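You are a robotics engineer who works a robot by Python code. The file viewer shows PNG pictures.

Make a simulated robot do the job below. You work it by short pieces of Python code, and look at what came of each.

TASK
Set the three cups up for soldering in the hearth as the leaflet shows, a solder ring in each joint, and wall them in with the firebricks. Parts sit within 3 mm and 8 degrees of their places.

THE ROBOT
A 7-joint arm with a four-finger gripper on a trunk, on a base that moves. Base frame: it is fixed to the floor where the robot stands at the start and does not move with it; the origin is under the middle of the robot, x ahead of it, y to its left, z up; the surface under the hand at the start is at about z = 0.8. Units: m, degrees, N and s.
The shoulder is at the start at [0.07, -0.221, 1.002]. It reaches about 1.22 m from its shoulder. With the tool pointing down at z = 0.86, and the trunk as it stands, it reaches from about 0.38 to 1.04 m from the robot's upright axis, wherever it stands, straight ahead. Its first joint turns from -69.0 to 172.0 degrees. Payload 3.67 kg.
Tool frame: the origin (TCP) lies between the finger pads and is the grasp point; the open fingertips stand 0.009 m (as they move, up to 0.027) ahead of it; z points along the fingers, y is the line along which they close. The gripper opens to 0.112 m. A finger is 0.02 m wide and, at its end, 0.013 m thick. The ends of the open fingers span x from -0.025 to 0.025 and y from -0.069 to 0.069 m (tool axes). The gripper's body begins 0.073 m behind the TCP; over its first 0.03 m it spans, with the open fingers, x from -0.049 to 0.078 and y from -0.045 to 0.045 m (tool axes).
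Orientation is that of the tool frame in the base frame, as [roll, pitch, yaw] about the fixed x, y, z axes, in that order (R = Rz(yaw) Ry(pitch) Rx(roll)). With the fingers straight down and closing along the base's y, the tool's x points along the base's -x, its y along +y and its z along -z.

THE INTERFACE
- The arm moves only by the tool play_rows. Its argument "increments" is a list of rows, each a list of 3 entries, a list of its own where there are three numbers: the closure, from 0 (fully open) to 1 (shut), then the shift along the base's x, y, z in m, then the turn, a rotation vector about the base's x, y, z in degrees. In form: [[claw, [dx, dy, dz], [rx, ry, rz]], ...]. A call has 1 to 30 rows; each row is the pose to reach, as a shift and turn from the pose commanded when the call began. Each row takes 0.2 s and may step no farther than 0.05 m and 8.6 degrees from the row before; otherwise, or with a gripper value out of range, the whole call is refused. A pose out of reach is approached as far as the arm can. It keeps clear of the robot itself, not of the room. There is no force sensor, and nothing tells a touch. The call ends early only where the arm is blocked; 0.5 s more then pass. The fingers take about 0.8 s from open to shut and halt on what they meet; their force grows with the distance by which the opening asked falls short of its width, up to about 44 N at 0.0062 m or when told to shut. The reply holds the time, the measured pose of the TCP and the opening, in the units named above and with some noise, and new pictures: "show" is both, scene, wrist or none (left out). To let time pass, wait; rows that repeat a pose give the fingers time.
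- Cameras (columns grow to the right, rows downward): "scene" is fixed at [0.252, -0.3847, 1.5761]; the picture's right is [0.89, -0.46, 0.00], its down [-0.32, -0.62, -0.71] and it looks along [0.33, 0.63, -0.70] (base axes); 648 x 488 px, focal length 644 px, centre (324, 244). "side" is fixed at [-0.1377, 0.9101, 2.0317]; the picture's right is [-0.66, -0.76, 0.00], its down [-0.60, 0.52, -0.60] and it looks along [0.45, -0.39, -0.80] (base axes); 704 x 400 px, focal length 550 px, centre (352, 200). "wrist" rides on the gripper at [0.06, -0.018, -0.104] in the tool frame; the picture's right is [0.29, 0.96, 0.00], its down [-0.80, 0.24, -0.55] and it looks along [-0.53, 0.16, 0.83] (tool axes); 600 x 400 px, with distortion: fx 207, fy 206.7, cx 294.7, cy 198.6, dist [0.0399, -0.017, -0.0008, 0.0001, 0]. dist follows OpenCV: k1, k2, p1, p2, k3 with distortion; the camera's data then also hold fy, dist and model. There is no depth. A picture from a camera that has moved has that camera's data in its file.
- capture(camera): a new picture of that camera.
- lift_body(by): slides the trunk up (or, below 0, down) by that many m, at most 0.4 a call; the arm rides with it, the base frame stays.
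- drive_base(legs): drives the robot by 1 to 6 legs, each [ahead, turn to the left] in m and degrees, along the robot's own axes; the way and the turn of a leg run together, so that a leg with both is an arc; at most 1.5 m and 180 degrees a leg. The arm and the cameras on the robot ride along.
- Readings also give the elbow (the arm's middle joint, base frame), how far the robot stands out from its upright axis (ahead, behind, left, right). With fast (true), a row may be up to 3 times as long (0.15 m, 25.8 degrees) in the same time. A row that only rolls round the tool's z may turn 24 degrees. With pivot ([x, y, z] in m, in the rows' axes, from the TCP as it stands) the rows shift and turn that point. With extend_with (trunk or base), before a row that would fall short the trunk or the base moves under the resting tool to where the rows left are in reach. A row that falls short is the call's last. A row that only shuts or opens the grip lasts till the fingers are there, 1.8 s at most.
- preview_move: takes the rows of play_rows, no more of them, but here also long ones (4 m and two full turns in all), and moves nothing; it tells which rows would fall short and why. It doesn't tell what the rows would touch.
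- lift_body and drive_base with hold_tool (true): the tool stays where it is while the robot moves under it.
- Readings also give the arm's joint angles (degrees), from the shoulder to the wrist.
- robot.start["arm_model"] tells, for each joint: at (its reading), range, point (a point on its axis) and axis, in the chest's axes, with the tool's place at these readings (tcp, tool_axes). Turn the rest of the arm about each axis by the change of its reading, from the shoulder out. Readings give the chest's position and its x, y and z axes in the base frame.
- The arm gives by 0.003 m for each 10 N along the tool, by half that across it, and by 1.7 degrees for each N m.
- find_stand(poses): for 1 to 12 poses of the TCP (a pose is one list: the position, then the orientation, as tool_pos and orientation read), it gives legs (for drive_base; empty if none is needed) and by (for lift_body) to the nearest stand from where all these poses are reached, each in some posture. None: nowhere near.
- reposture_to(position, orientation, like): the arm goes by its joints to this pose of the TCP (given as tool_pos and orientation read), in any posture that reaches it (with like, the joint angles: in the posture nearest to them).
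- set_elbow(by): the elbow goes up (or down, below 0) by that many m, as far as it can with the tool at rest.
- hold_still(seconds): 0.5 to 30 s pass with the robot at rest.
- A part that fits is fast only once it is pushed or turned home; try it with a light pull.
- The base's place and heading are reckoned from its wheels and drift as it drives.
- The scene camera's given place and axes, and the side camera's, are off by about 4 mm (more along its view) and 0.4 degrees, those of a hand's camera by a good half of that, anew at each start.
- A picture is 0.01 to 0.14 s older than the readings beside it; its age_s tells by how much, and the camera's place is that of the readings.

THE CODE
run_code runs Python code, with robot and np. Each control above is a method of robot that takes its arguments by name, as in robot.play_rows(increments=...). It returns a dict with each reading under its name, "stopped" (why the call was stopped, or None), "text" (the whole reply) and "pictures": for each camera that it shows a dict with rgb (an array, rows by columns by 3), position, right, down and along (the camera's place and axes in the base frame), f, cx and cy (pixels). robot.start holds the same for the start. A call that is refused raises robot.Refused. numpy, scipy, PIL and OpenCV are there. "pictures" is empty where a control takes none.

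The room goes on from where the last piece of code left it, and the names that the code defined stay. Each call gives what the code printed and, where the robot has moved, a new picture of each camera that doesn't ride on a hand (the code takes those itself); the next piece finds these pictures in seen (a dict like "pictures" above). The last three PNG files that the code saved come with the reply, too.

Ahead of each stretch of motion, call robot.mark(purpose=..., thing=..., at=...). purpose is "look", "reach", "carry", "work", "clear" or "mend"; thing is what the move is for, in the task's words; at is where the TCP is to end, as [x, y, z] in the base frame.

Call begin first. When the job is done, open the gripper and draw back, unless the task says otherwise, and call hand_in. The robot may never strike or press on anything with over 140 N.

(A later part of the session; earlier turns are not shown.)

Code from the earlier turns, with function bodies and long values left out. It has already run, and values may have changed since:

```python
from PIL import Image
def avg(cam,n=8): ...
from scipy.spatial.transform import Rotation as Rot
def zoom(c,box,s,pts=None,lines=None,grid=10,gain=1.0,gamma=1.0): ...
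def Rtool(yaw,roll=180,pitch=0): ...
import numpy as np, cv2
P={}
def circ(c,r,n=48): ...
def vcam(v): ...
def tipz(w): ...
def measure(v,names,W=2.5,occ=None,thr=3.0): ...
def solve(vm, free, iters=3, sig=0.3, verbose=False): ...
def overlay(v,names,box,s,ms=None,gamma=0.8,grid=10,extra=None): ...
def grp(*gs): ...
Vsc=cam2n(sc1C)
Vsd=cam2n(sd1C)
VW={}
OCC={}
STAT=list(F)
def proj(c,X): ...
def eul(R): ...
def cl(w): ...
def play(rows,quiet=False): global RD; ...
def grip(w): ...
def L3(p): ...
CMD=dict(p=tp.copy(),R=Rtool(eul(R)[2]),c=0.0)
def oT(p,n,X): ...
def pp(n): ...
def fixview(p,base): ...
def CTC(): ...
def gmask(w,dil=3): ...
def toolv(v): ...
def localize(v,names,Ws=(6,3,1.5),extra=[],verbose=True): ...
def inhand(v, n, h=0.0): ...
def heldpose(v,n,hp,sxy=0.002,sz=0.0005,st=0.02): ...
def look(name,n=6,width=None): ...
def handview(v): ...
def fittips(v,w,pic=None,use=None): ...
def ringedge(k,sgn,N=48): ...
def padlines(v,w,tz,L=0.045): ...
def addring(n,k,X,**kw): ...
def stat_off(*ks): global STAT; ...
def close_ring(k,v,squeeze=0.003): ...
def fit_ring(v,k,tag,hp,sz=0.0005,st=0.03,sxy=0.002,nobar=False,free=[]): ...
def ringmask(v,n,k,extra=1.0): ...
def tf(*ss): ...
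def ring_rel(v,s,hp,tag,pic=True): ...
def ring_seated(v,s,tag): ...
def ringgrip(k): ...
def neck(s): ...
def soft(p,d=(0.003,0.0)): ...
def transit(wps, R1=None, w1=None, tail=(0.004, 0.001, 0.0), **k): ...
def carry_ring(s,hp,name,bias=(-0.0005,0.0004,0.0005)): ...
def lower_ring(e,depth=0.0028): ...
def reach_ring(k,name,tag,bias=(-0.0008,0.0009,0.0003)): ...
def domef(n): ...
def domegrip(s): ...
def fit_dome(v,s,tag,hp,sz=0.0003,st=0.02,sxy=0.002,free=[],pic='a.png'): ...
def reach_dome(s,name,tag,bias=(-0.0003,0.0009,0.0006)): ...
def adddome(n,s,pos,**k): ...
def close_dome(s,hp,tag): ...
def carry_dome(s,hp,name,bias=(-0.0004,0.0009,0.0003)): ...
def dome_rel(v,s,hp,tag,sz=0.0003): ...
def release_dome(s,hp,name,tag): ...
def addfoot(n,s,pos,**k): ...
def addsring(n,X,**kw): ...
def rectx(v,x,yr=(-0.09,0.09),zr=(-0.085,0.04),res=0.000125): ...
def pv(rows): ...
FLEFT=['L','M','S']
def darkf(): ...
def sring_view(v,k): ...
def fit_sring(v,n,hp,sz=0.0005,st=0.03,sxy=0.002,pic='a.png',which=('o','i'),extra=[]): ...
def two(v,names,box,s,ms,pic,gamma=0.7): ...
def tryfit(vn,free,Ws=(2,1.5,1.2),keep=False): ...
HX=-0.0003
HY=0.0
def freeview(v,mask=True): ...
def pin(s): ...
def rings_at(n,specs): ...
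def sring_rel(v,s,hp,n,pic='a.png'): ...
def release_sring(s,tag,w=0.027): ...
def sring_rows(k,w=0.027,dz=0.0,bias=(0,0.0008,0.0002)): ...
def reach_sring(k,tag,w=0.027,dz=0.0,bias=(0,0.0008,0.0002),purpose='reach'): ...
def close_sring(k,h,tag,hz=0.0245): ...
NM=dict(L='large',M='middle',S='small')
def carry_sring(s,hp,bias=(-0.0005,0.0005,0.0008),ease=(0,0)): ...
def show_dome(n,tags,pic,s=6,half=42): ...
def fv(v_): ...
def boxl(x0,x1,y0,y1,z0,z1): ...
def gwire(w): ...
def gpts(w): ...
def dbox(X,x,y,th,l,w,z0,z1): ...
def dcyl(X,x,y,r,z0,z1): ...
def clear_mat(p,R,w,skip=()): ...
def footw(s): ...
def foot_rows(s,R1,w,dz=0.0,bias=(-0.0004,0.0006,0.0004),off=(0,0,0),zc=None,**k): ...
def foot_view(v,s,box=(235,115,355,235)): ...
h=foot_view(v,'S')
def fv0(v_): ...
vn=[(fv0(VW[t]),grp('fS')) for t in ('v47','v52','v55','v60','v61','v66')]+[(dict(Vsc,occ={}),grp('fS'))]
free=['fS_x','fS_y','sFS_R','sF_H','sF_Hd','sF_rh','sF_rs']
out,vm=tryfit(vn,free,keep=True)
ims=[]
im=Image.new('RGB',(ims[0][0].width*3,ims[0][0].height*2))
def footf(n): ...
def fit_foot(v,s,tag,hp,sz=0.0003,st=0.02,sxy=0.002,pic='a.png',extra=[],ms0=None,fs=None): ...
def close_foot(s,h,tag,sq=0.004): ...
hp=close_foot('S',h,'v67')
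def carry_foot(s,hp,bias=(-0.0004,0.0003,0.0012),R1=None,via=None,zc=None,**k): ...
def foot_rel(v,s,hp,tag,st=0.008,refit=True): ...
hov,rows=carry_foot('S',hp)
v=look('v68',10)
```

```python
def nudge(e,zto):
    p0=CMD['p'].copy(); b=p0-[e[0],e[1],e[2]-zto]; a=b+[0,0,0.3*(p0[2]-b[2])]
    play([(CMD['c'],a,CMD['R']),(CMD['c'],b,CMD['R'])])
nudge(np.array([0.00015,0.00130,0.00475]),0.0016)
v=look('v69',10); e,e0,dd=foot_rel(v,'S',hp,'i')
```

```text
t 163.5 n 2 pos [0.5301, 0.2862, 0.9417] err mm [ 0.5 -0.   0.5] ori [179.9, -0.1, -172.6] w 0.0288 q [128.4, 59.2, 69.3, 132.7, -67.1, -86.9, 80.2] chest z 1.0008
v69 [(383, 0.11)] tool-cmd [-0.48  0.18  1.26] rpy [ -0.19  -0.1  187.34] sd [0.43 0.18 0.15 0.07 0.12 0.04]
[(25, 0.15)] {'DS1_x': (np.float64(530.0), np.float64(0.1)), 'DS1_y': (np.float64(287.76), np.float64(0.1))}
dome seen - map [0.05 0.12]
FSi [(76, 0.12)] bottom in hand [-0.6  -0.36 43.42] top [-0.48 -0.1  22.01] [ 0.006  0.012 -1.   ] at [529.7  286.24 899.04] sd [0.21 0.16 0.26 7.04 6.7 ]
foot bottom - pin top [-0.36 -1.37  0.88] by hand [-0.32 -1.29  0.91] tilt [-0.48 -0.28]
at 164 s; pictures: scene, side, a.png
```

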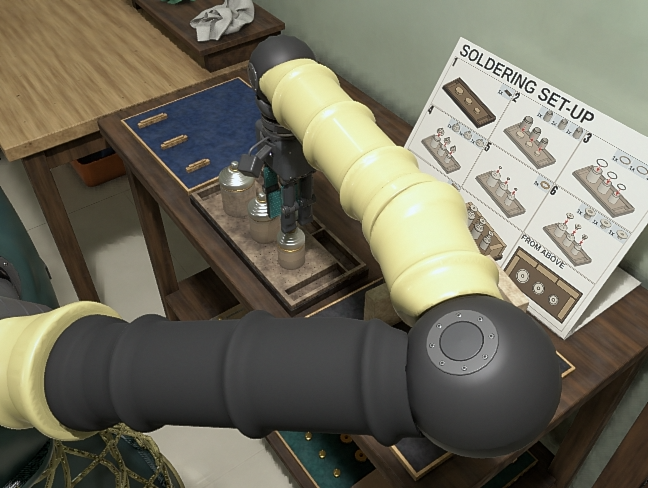

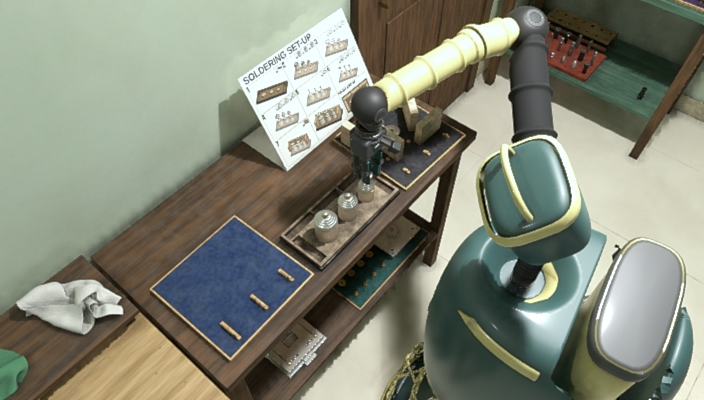

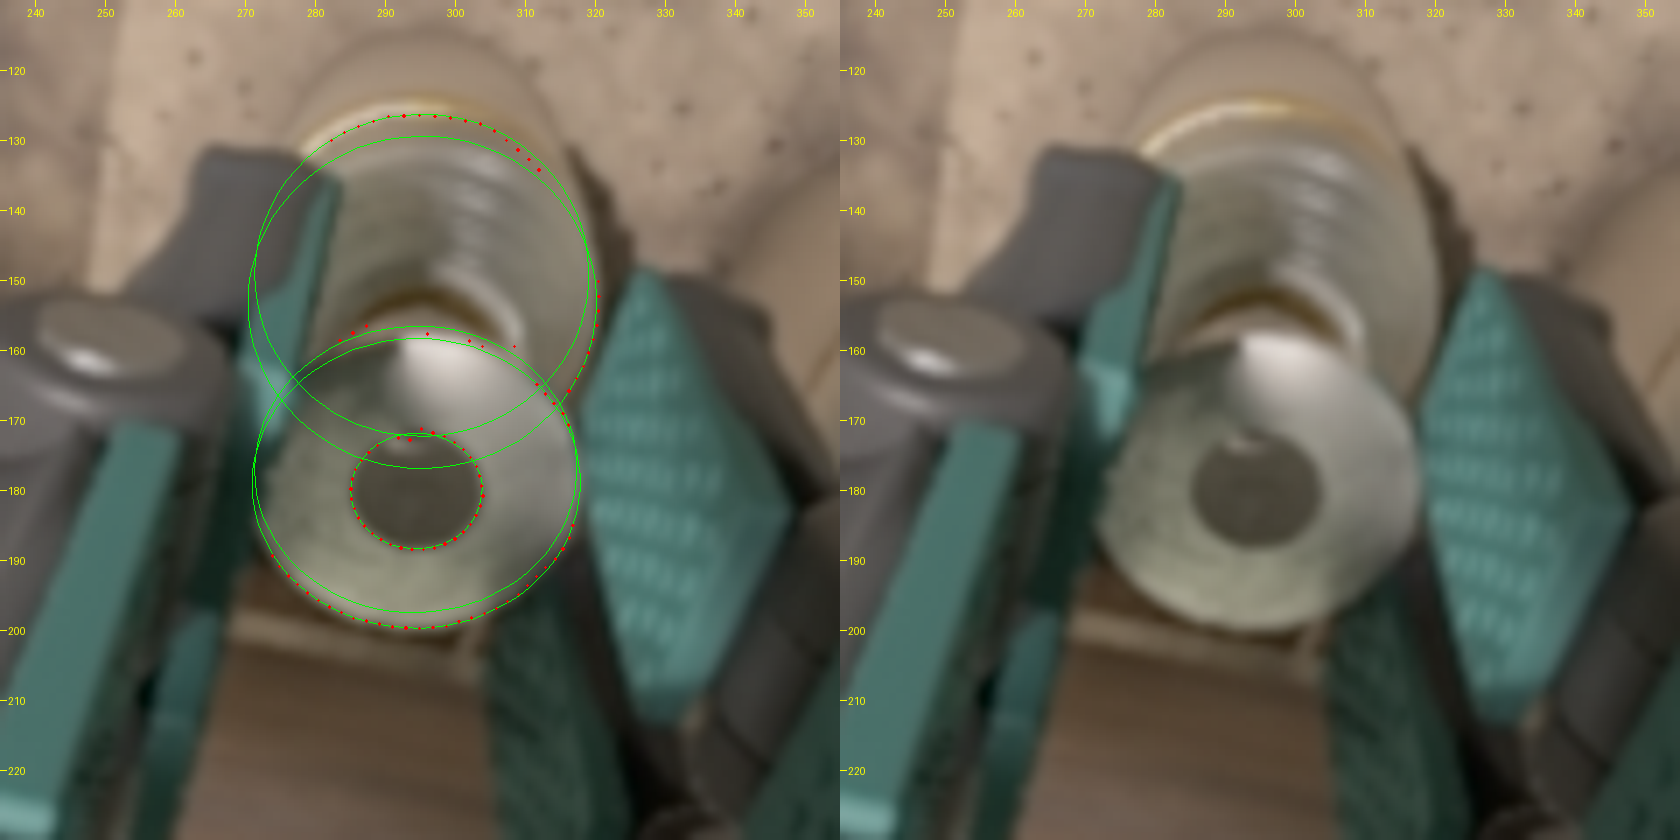

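```python
def terr(v): return toolv(v)[0]-v['cmd']['p']
def aim(v,e,mean,rho=0.3):
    # offset expected at the next stop if the command stays
    cur=terr(v); return e-cur+(np.array(mean)+rho*(cur-np.array(mean)))
MS=np.array([-0.00035,0.0003,0.0014])
ee=aim(v,np.r_[(e[:2]+e0[:2])/2-dd*0.6,e[2]],MS); print(ee*1000)
p0=CMD['p'].copy(); a=p0-[ee[0],ee[1],0]; b=a-[0,0,ee[2]+0.0025]
play([(CMD['c'],a,CMD['R']),(CMD['c'],(a+b)/2,CMD['R']),(CMD['c'],b,CMD['R'])])
v=look('v70',10); e,e0,dd=foot_rel(v,'S',hp,'j',st=0.02)
```

```text
[-0.2844 -1.3137  0.9797]
t 164.4 n 3 pos [0.5307, 0.2885, 0.937] err mm [ 0.8  1.  -0.7] ori [179.9, -0.1, -172.6] w 0.0288 q [128.2, 59.0, 69.0, 132.8, -67.5, -86.5, 80.3] chest z 1.0008
v70 [(384, 0.12)] tool-cmd [-0.12  0.72  0.97] rpy [ -0.15  -0.13 187.34] sd [0.41 0.18 0.15 0.07 0.12 0.04]
[(23, 0.21)] {'DS1_x': (np.float64(530.02), np.float64(0.1)), 'DS1_y': (np.float64(288.08), np.float64(0.1))}
dome seen - map [0.06 0.43]
FSj [(79, 0.09)] bottom in hand [-0.64 -0.5  43.42] top [-0.49 -0.08 22.01] [ 0.007  0.019 -1.   ] at [530.38 287.93 895.27] sd [ 0.27  0.24  0.27 11.41  9.93]
foot bottom - pin top [ 0.32  0.32 -2.89] by hand [ 0.3   0.53 -2.86] tilt [-0.93 -0.39]
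at 164 s; pictures: scene, side, a.png
```

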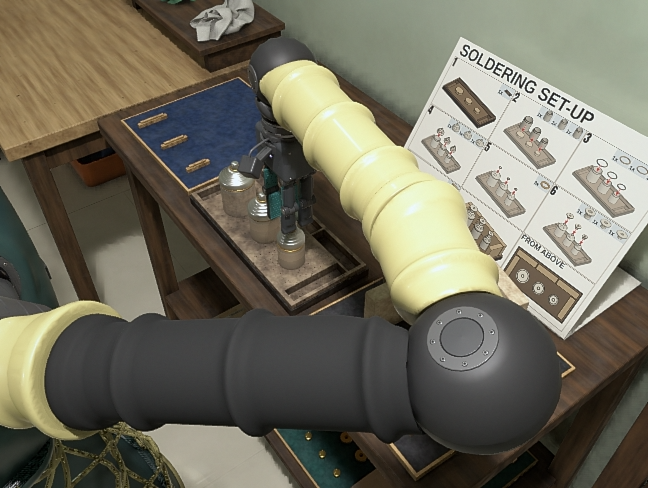

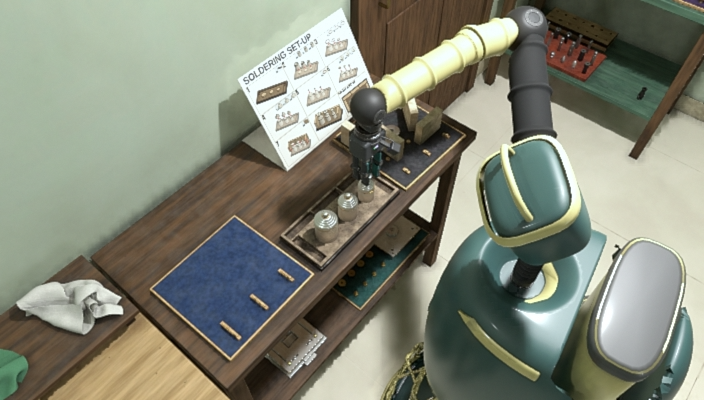

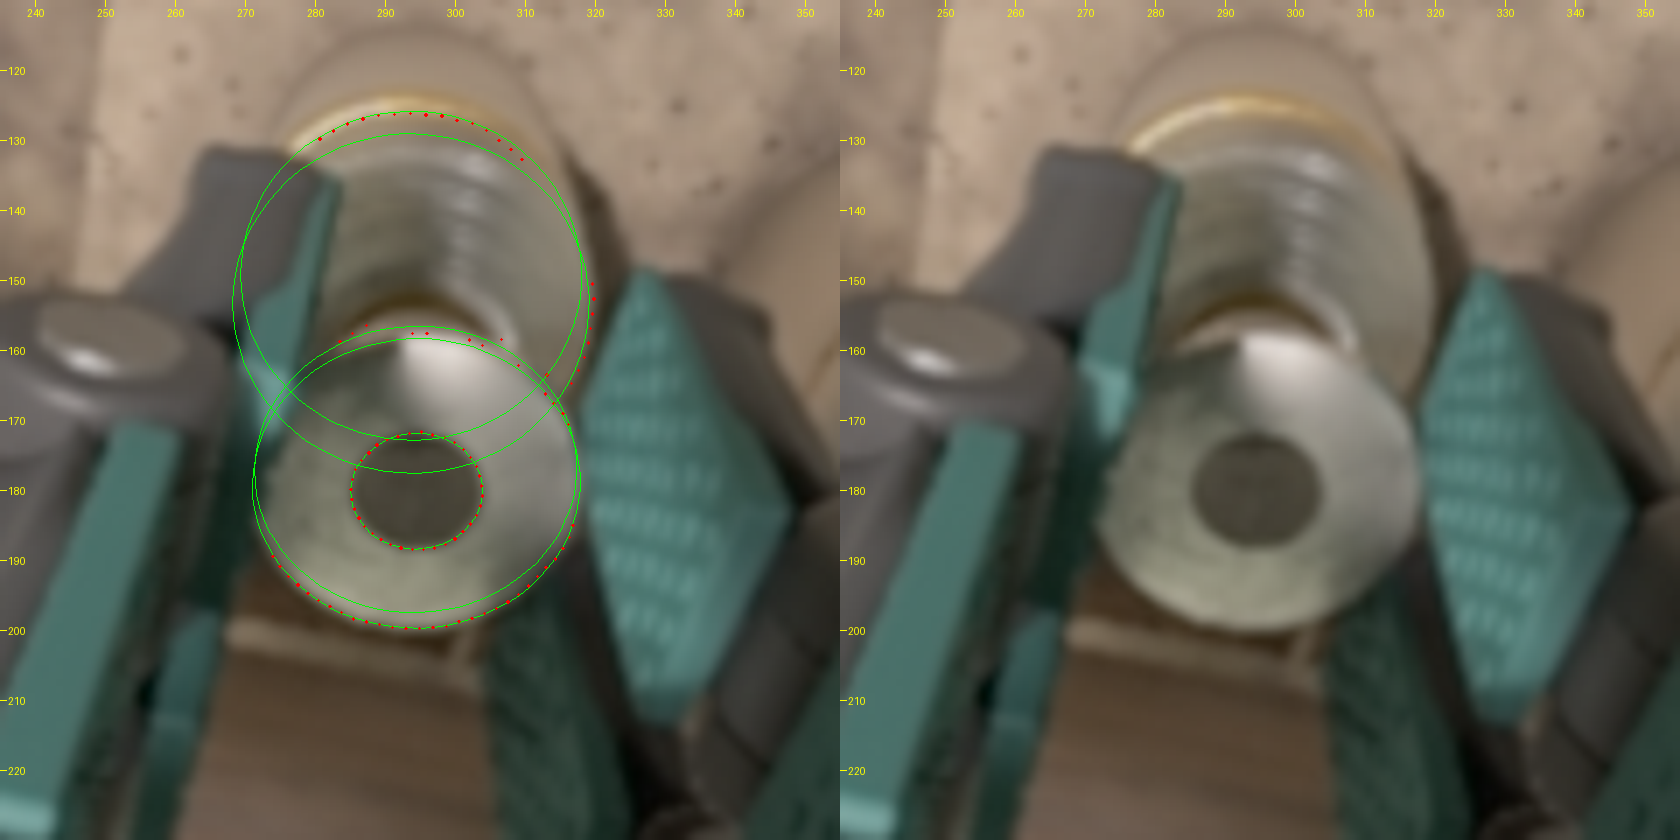

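```python
p0=CMD['p'].copy(); b=p0-[0.0001,0.0,0.0048]
play([(CMD['c'],(p0+b)/2,CMD['R']),(CMD['c'],b,CMD['R'])])
v=look('v71',10); e,e0,dd=foot_rel(v,'S',hp,'k',st=0.02)
```

```text
t 165.0 n 2 pos [0.5312, 0.2878, 0.9334] err mm [1.4 0.3 0.5] ori [179.9, 0.0, -172.6] w 0.0288 q [128.0, 59.0, 68.7, 133.0, -68.0, -86.2, 80.4] chest z 1.0009
v71 [(385, 0.12)] tool-cmd [-0.03  0.39  1.66] rpy [ -0.18  -0.11 187.33] sd [0.41 0.18 0.15 0.06 0.12 0.04]
[(23, 0.16)] {'DS1_x': (np.float64(530.07), np.float64(0.09)), 'DS1_y': (np.float64(287.74), np.float64(0.11))}
dome seen - map [0.12 0.1 ]
FSk [(80, 0.09)] bottom in hand [-0.63 -0.5  43.46] top [-0.54 -0.07 22.05] [ 0.004  0.02  -1.   ] at [530.38 287.63 891.12] sd [ 0.26  0.24  0.27 11.39  9.88]
foot bottom - pin top [ 0.32  0.02 -7.03] by hand [ 0.31  0.23 -6.97] tilt [-0.95 -0.26]
at 165 s; pictures: scene, side, a.png
```

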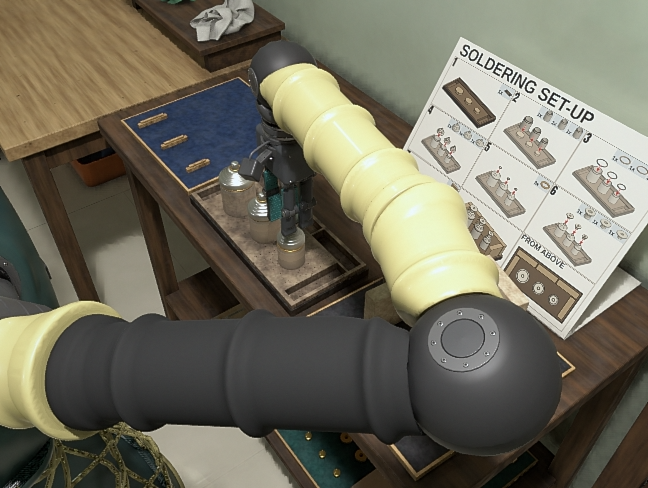

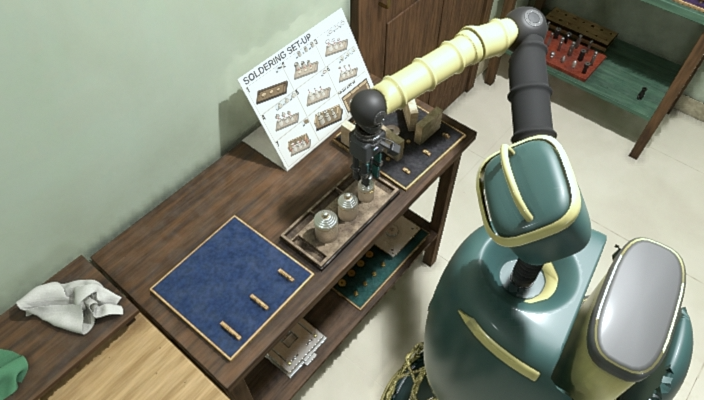

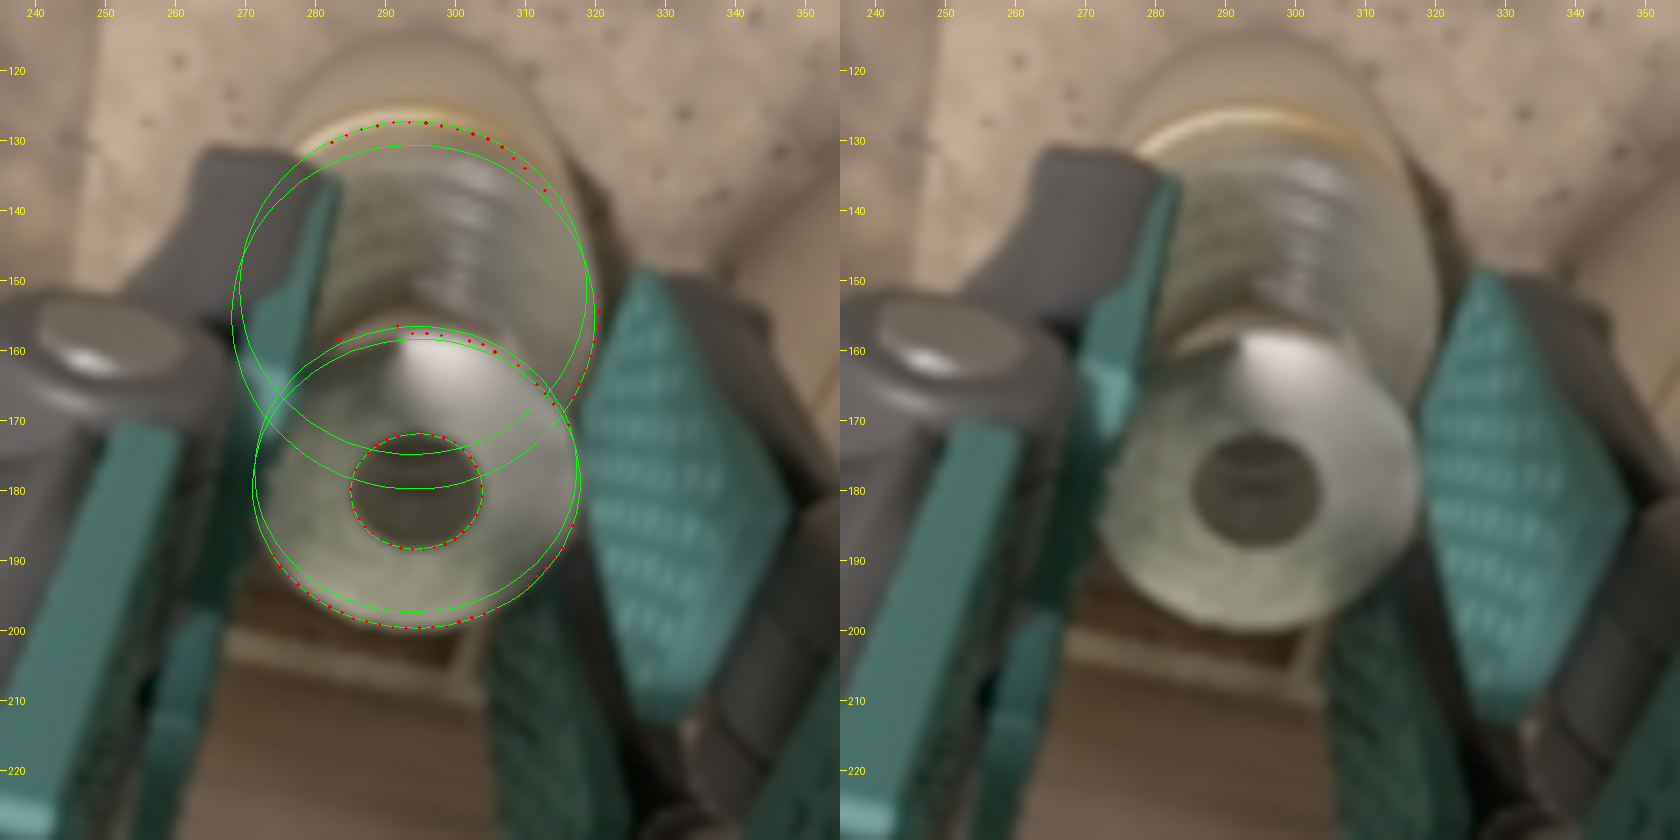

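```python
def release_foot(s,hp,tag,w):
    robot.mark(purpose='clear',thing='foot of the '+NM[s]+' cup',at=L3(CMD['p']+[0,0,0.03]))
    X0=pin(s)-[0,0,0.007]; grip(w); v=look(tag,10); localize(v,STAT,(3,2,1.2)); t,R=toolv(v)
    hp1=(R.T@(X0-t),R.T@[0,0,1.]); 
    v['occ'].pop('D'+s+'1',None)
    h,top=fit_foot(v,s,'1',hp1,sz=0.001,st=0.03,sxy=0.001,extra=['D'+s+'1.bot','D'+s+'1.rim']); n='F'+s+'1'
    print('foot bottom - pin top',((np.array([P[n+'_'+q] for q in 'xyz'])-pin(s))*1000).round(2),'tilt',np.degrees([P[n+'_ax'],P[n+'_ay']]).round(2))
    OCC[n]=('cyl',P[n+'_x'],P[n+'_y'],P['sF'+s+'_R']+0.002,P[n+'_z']+0.016,P[n+'_z']+0.023); return v
v=release_foot('S',hp,'v72',0.042)
ps=avg('scene',16); zoom(ps,(255,185,335,275),10,gamma=0.7).save('b.png')
```

```text
t 165.6 n 1 pos [0.5305, 0.2873, 0.9327] err mm [ 0.7 -0.2 -0.2] ori [179.8, 0.0, -172.6] w 0.0419 q [128.0, 59.1, 68.6, 133.1, -68.1, -86.0, 80.4] chest z 1.0008
v72 [(365, 0.11)] tool-cmd [-0.32  0.33 -0.33] rpy [ -0.22  -0.02 187.34] sd [0.4  0.18 0.15 0.07 0.11 0.04]
FS1 [(106, 0.11)] bottom in hand [-0.6  -0.57 41.96] top [-0.69  0.03 20.56] [-0.004  0.028 -1.   ] at [530.13 287.53 890.63] sd [ 0.37  0.27  0.41 12.1  11.06]
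foot bottom - pin top [ 0.07 -0.07 -7.53] tilt [-1.41  0.08]
at 166 s; pictures: scene, side, a.png, b.png
```

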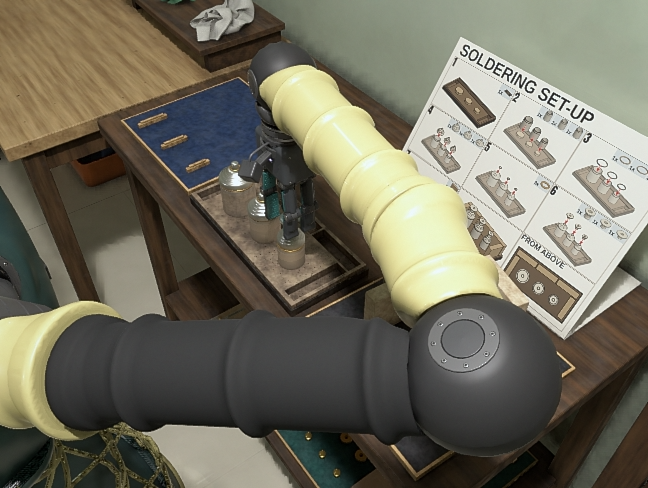

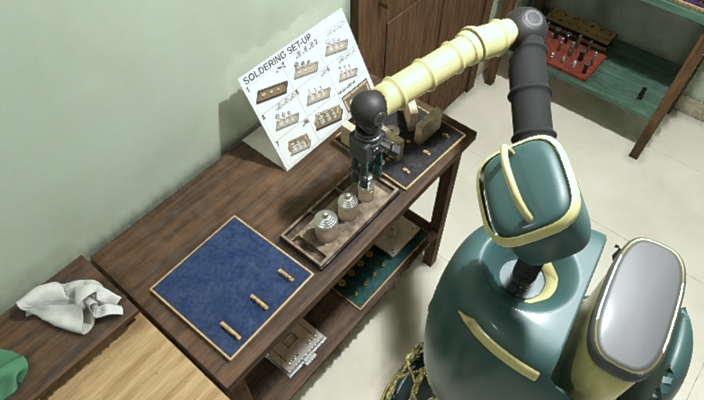

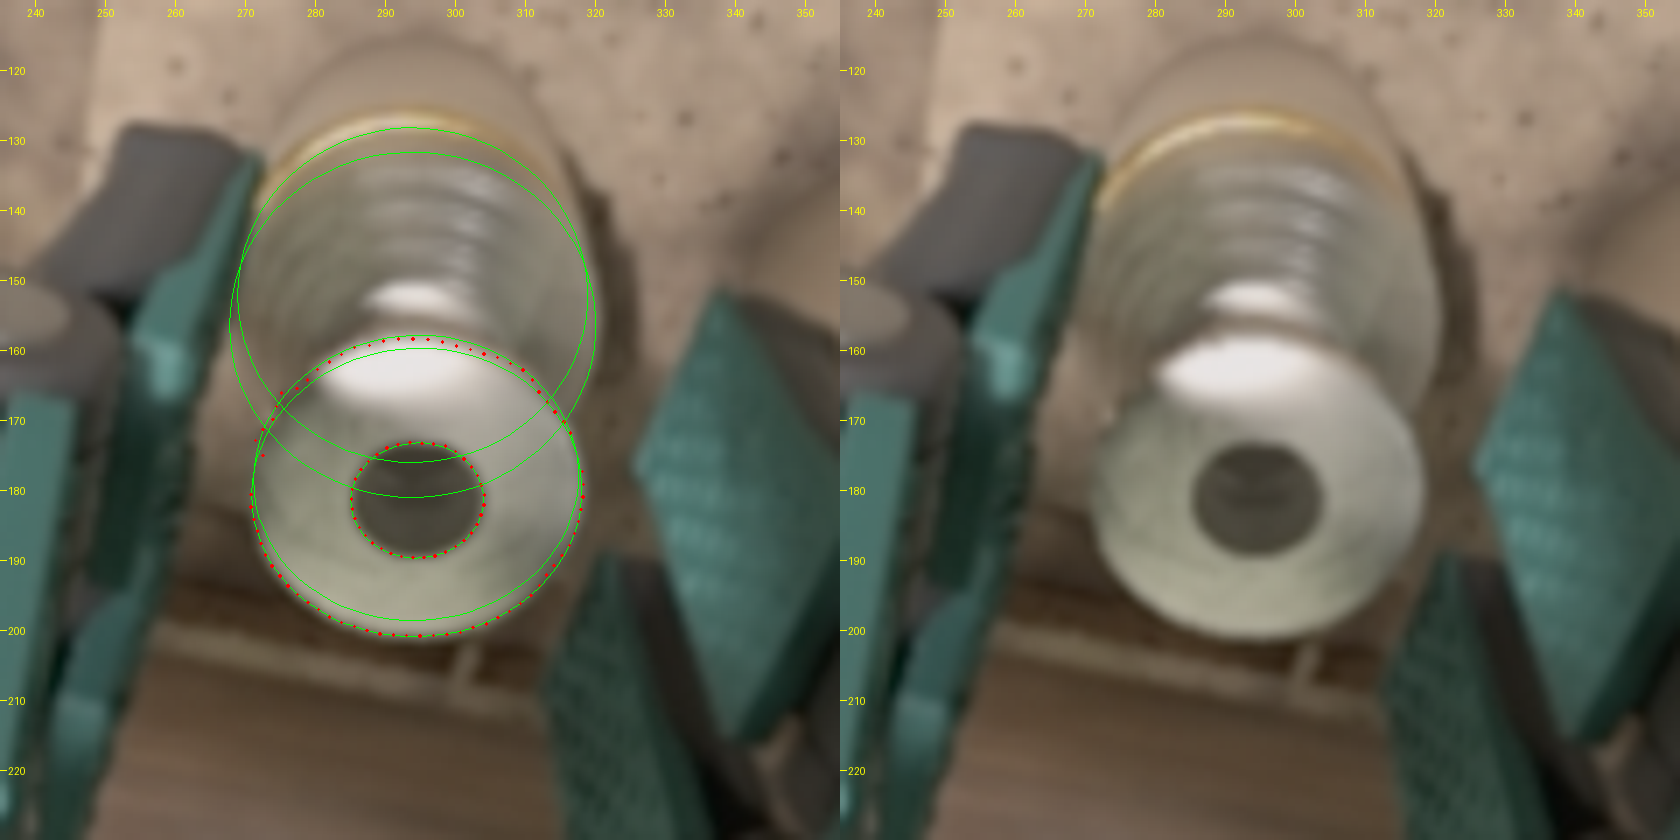

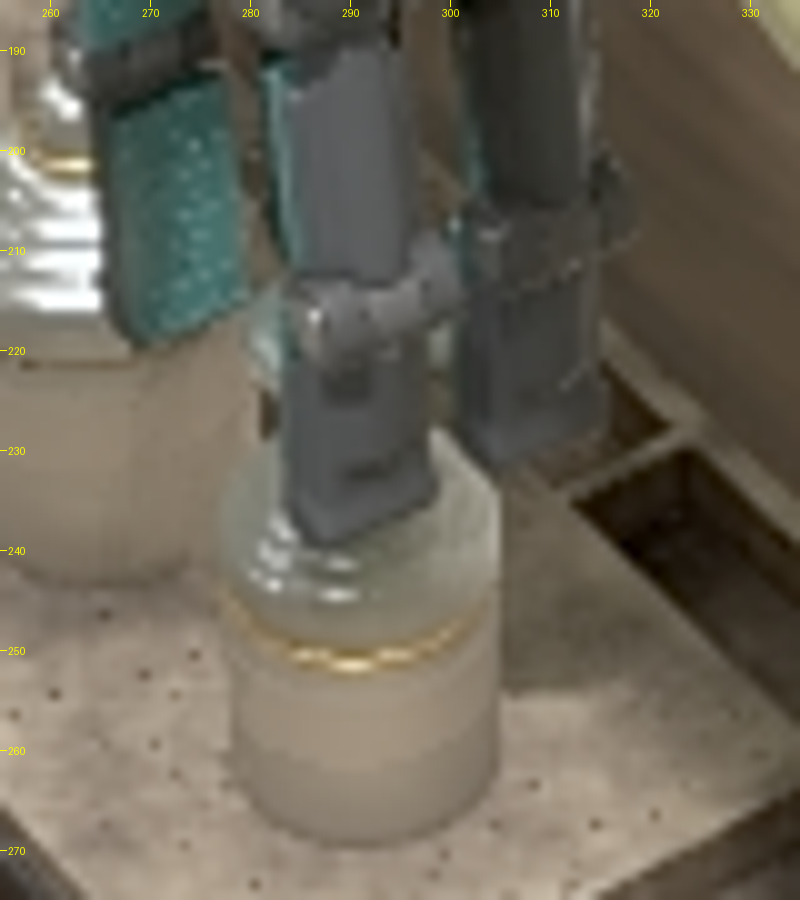

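```python
PLACED=[]
def clear_cups(p,R,w,X=None):
    X=p+R.apply(gpts(w)) if X is None else X; out={}
    for s in 'LMS':
        N=pin(s); d=min(dcyl(X,N[0],N[1],P['sD'+s+'_R']+0.0005,0.82,N[2]-0.024),dcyl(X,N[0],N[1],0.6*P['sD'+s+'_R']+0.004,0.82,N[2]-0.015),dcyl(X,N[0],N[1],0.0115,0.82,N[2]+0.001))
        if 'F'+s+'1_x' in P: d=min(d,dcyl(X,N[0],N[1],P['sF'+s+'_R']+0.0005,N[2]+0.009,N[2]+0.0145))
        out['cup'+s]=round(d*1000,1)
    return out
def wof(c): return 0.112*(1-c)
def pathclear(rows,skip=()):
    best={}; prev=(CMD['c'],CMD['p'],CMD['R'])
    for i,(c_,p_,R_) in enumerate(rows):
        for f in (0.5,1.0):
            p=prev[1]+f*(p_-prev[1]); R=Rot.from_rotvec(f*(R_*prev[2].inv()).as_rotvec())*prev[2]; w=wof(prev[0]+f*(c_-prev[0]))
            for k,d in {**clear_mat(p,R,w,skip),**clear_cups(p,R,w)}.items():
                if k not in skip and d<best.get(k,(1e9,))[0]: best[k]=(float(d),i)
        prev=(c_,p_,R_)
    return {k:q for k,q in best.items() if q[0]<40}
print(wof(CMD['c']))
RL_=Rtool(278)
tgt,rows=foot_rows('L',RL_,0.056,bias=(-0.0003,0.0008,0.0003),rot_span=(0.1,0.72),w_span=(0.15,0.6)); print(len(rows),pv(rows),pathclear(rows))
for c_,p_,R_ in rows: print(round(wof(c_),4),p_.round(4),eul(R_.as_matrix()).round(1))
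```

```text
0.042
28 every row is in reach {'B2': (19.3, 23), 'B3': (32.3, 23), 'B4': (21.0, 23), 'B5': (18.6, 23), 'fL': (4.3, 24), 'cupM': (28.3, 0), 'cupS': (5.1, 0)}
0.042 [0.5298 0.2875 0.9342] [  0.    0.  187.2]
0.042 [0.5298 0.2875 0.938 ] [  0.    0.  187.2]
0.042 [0.5299 0.2874 0.9445] [  0.    0.  187.2]
0.042 [0.5312 0.2853 0.953 ] [  0.    0.  187.2]
0.042 [0.5357 0.2778 0.9601] [  0.    0.  187.2]
0.042 [0.5429 0.2659 0.9617] [ -0.    0.  191.2]
0.0427 [0.5515 0.2517 0.9608] [ -0.    0.  197.9]
0.0443 [0.5615 0.2353 0.9599] [  0.    0.  205.6]
0.0461 [0.5718 0.2183 0.9588] [  0.    0.  213.6]
0.0478 [0.5822 0.2012 0.9578] [ -0.    0.  221.7]
0.0495 [0.5926 0.1841 0.9568] [  0.    0.  229.7]
0.0512 [0.6029 0.167  0.9558] [  0.    0.  237.8]
0.0529 [0.6133 0.15   0.9548] [  0.    0.  245.8]
0.0546 [0.6236 0.1329 0.9538] [  0.    0.  253.8]
0.056 [0.634  0.1158 0.9528] [  0.    0.  261.9]
0.056 [0.6444 0.0987 0.9518] [ -0.    0.  269.9]
0.056 [0.6547 0.0818 0.9499] [  0.   0. 278.]
0.056 [0.6621 0.0695 0.9371] [  0.   0. 278.]
0.056 [0.6632 0.0678 0.9182] [  0.   0. 278.]
0.056 [0.6632 0.0678 0.9015] [  0.   0. 278.]
0.056 [0.6632 0.0678 0.8874] [  0.   0. 278.]
0.056 [0.6632 0.0678 0.8759] [  0.   0. 278.]
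0.056 [0.6632 0.0678 0.8669] [  0.   0. 278.]
0.056 [0.6632 0.0678 0.8605] [  0.   0. 278.]
0.056 [0.6632 0.0678 0.8567] [  0.   0. 278.]
0.056 [0.6632 0.0678 0.8554] [  0.   0. 278.]
0.056 [0.6632 0.0678 0.8524] [  0.   0. 278.]
0.056 [0.6632 0.0678 0.8514] [  0.   0. 278.]
at 166 s; pictures: scene, side
```

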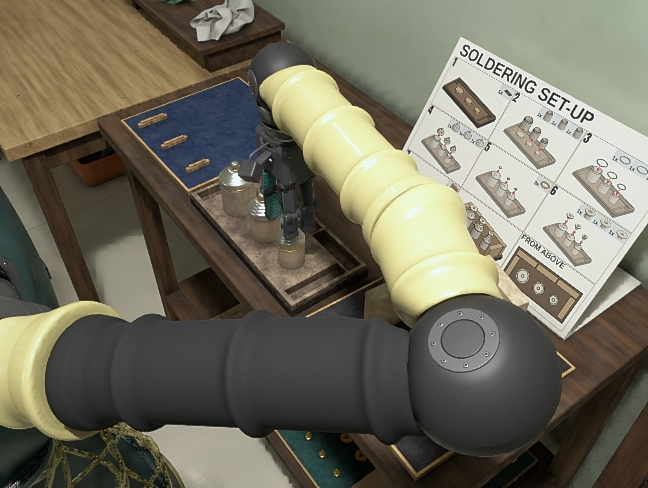

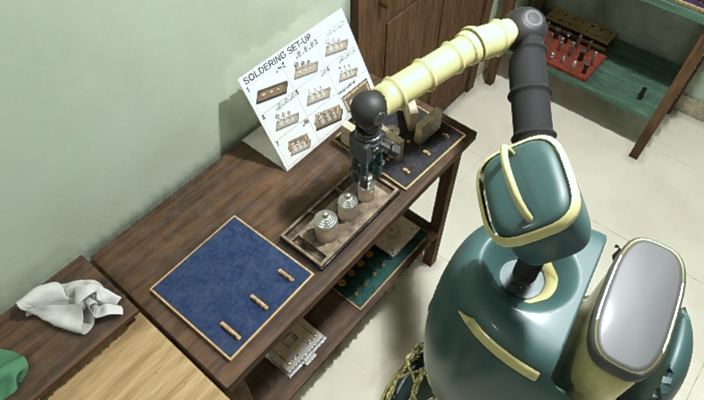

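```python
robot.mark(purpose='reach',thing='foot of the large cup',at=L3(tgt)); play(rows)
v=look('v73',10); h=foot_view(v,'L')
ps=avg('scene',16); zoom(ps,(205,135,325,280),7,gamma=0.8,grid=0).save('c.png')
```

```text
t 172.1 n 28 pos [0.6637, 0.0679, 0.8516] err mm [0.5 0.1 0.2] ori [179.9, 0.1, -81.8] w 0.0556 q [123.2, 81.5, 63.2, 120.9, -82.8, -92.8, -41.6] chest z 0.9999
v73 [(72, 0.29)] tool-cmd [ 0.04 -0.33 -0.38] rpy [ -0.22  -0.05 278.2 ] sd [1.14 0.55 1.02 0.09 0.16 0.04]
fL [(104, 0.24)] at 0.6630896600243397 0.0680379872200483 top in hand [-0.62 -0.06 21.18]
at 172 s; pictures: scene, side, a.png, b.png, c.png
```

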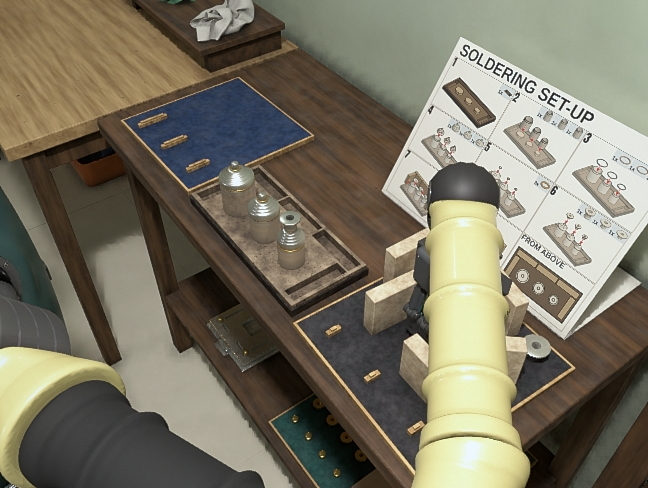

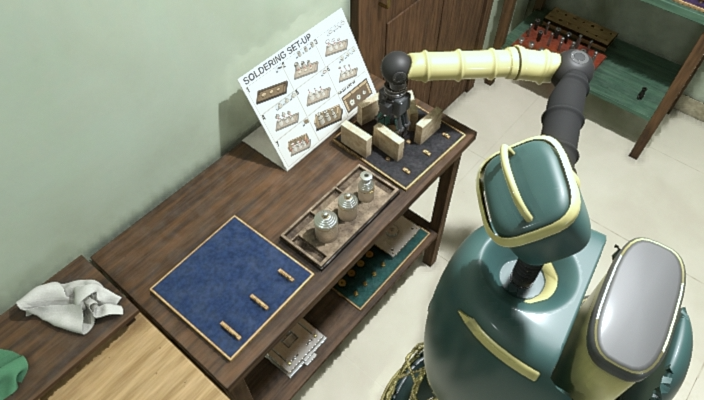

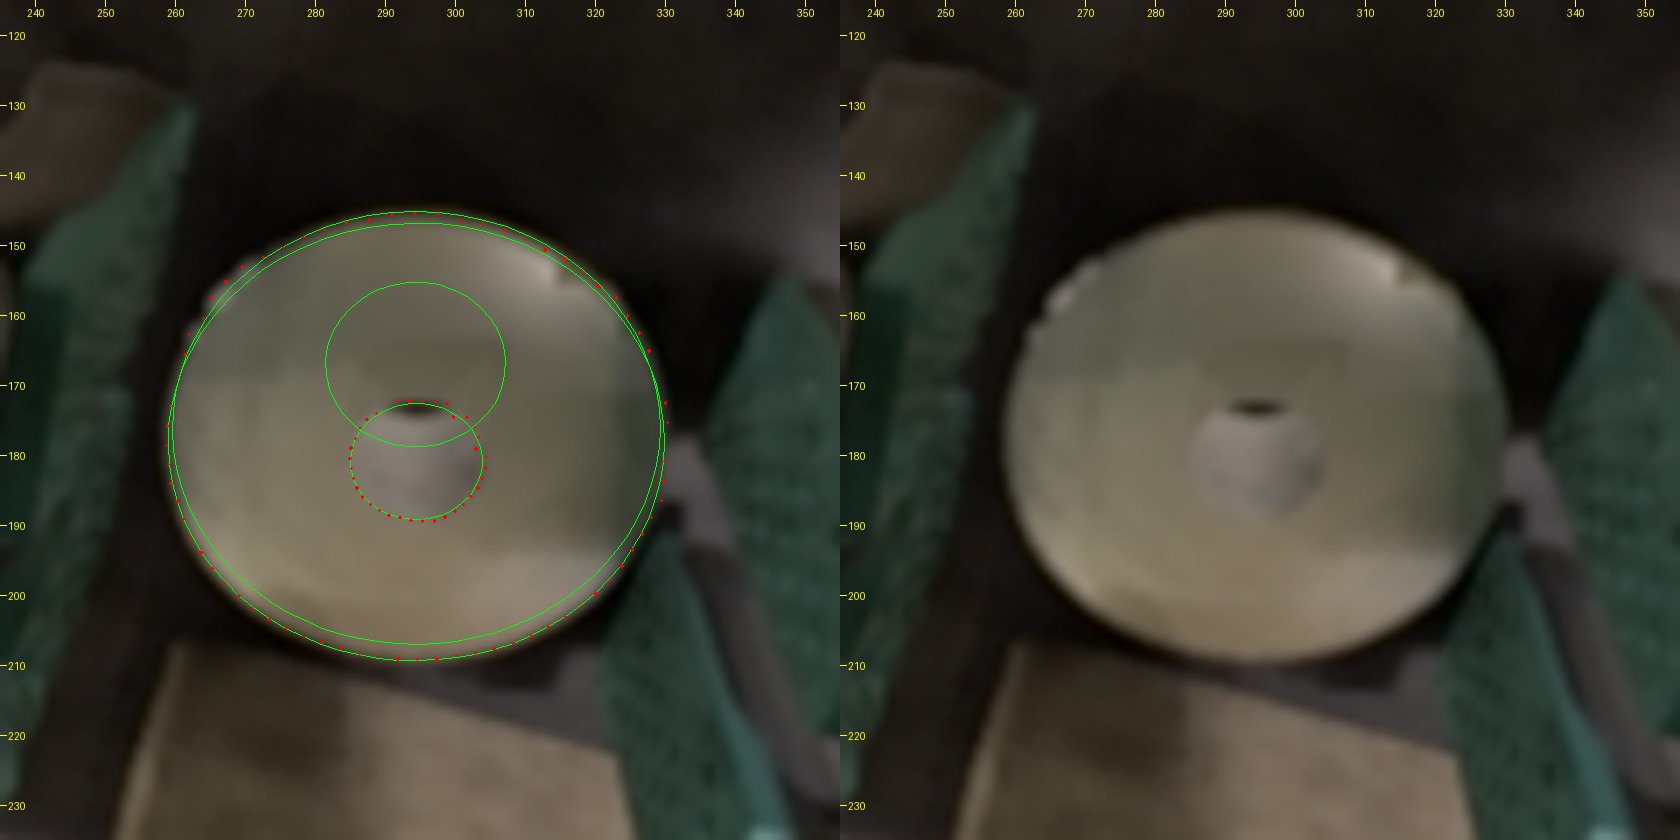

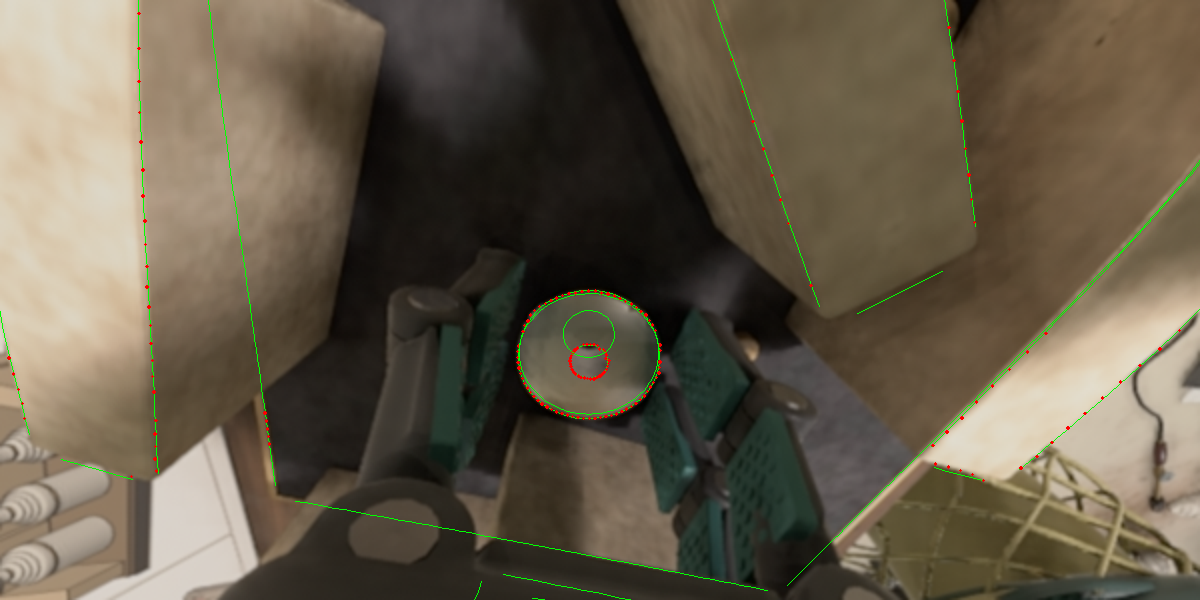

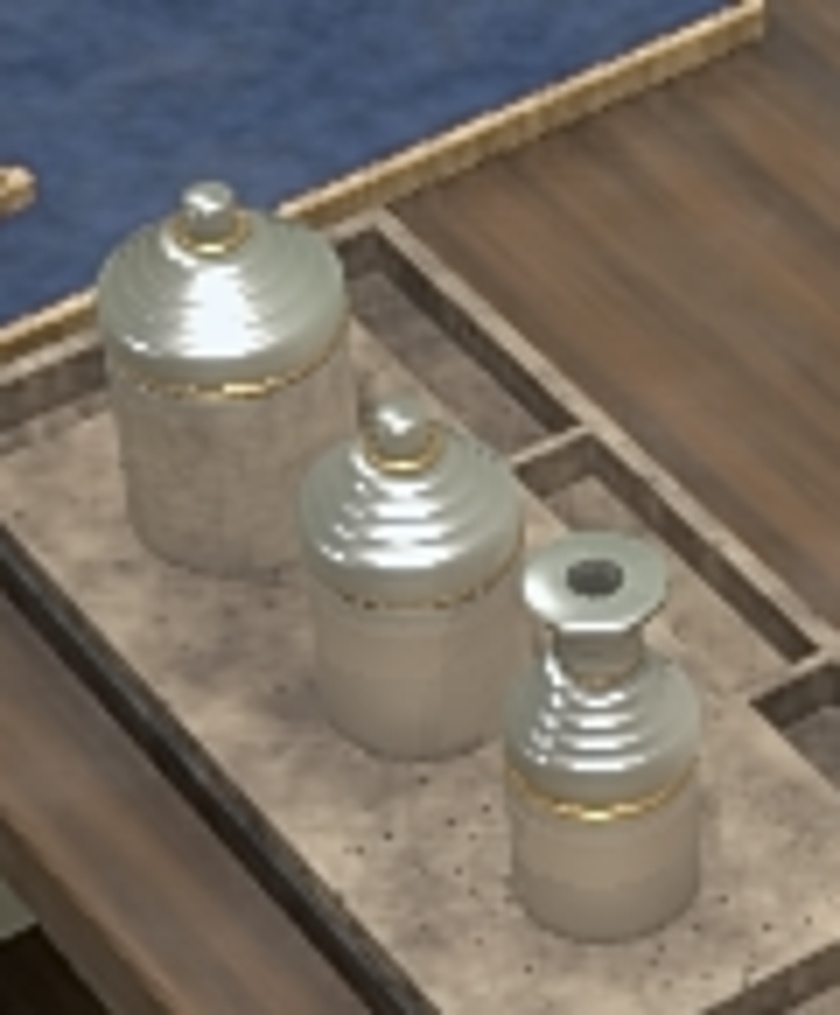

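```python
def close_foot(s,h,tag,sq=0.0045):
    d=CMD['R'].apply([h[0]-HX,h[1]-HY,0]); d[2]=0; b=CMD['p']+d
    rows=[(CMD['c'],b,CMD['R'])] if np.linalg.norm(d)>0.0008 else []
    if not rows: b=CMD['p']
    play(rows+[(cl(footw(s)-sq),b,CMD['R'])]); FLEFT.remove(s); OCC.pop('f'+s,None)
    v=look(tag,10); localize(v,darkf(),(3,2,1.5)); t,R=toolv(v)
    hp,top=fit_foot(v,s,'g',(np.array([HX,0,t[2]-0.8084]),R.T@[0,0,1.]),st=0.008,sz=0.0007); return hp
hp=close_foot('L',h,'v74')
ps=avg('scene',16); vs=fixview(ps,Vsc); psd=avg('side',16); vsd=fixview(psd,Vsd)
for s in 'LM':
    n='D'+s+'1'; print(np.round([P[q]*1000 for q in pp(n)],2)); tryfit([(dict(vs,occ={}),domef(n)),(dict(vsd,occ={}),domef(n))],pp(n)[:2])
```

```text
t 172.9 n 1 pos [0.663, 0.0668, 0.8501] err mm [-0.2 -1.  -1.3] ori [179.9, 0.2, -81.8] w 0.0465 q [123.2, 81.6, 63.2, 120.9, -82.8, -92.8, -41.7] chest z 0.9999
v74 [(71, 0.22)] tool-cmd [-0.13 -1.1  -0.36] rpy [ -0.22   0.06 278.29] sd [1.09 0.56 1.07 0.09 0.15 0.04]
FLg [(90, 0.22)] bottom in hand [-0.61 -0.2  42.24] top [-0.69 -0.06 20.83] [-0.004  0.006 -1.   ] at [662.97  67.33 808.78] sd [0.14 0.23 0.29 5.89 6.03]
[501.94 448.05 879.89 -12.75  -1.24]
[(79, 0.3), (71, 0.3)] {'DL1_x': (np.float64(501.63), np.float64(0.18)), 'DL1_y': (np.float64(448.11), np.float64(0.21))}
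[515.73 364.32 870.96  -3.71   1.03]
[(74, 0.39), (74, 0.31)] {'DM1_x': (np.float64(515.63), np.float64(0.2)), 'DM1_y': (np.float64(364.23), np.float64(0.22))}
at 173 s; pictures: scene, side, a.png
```

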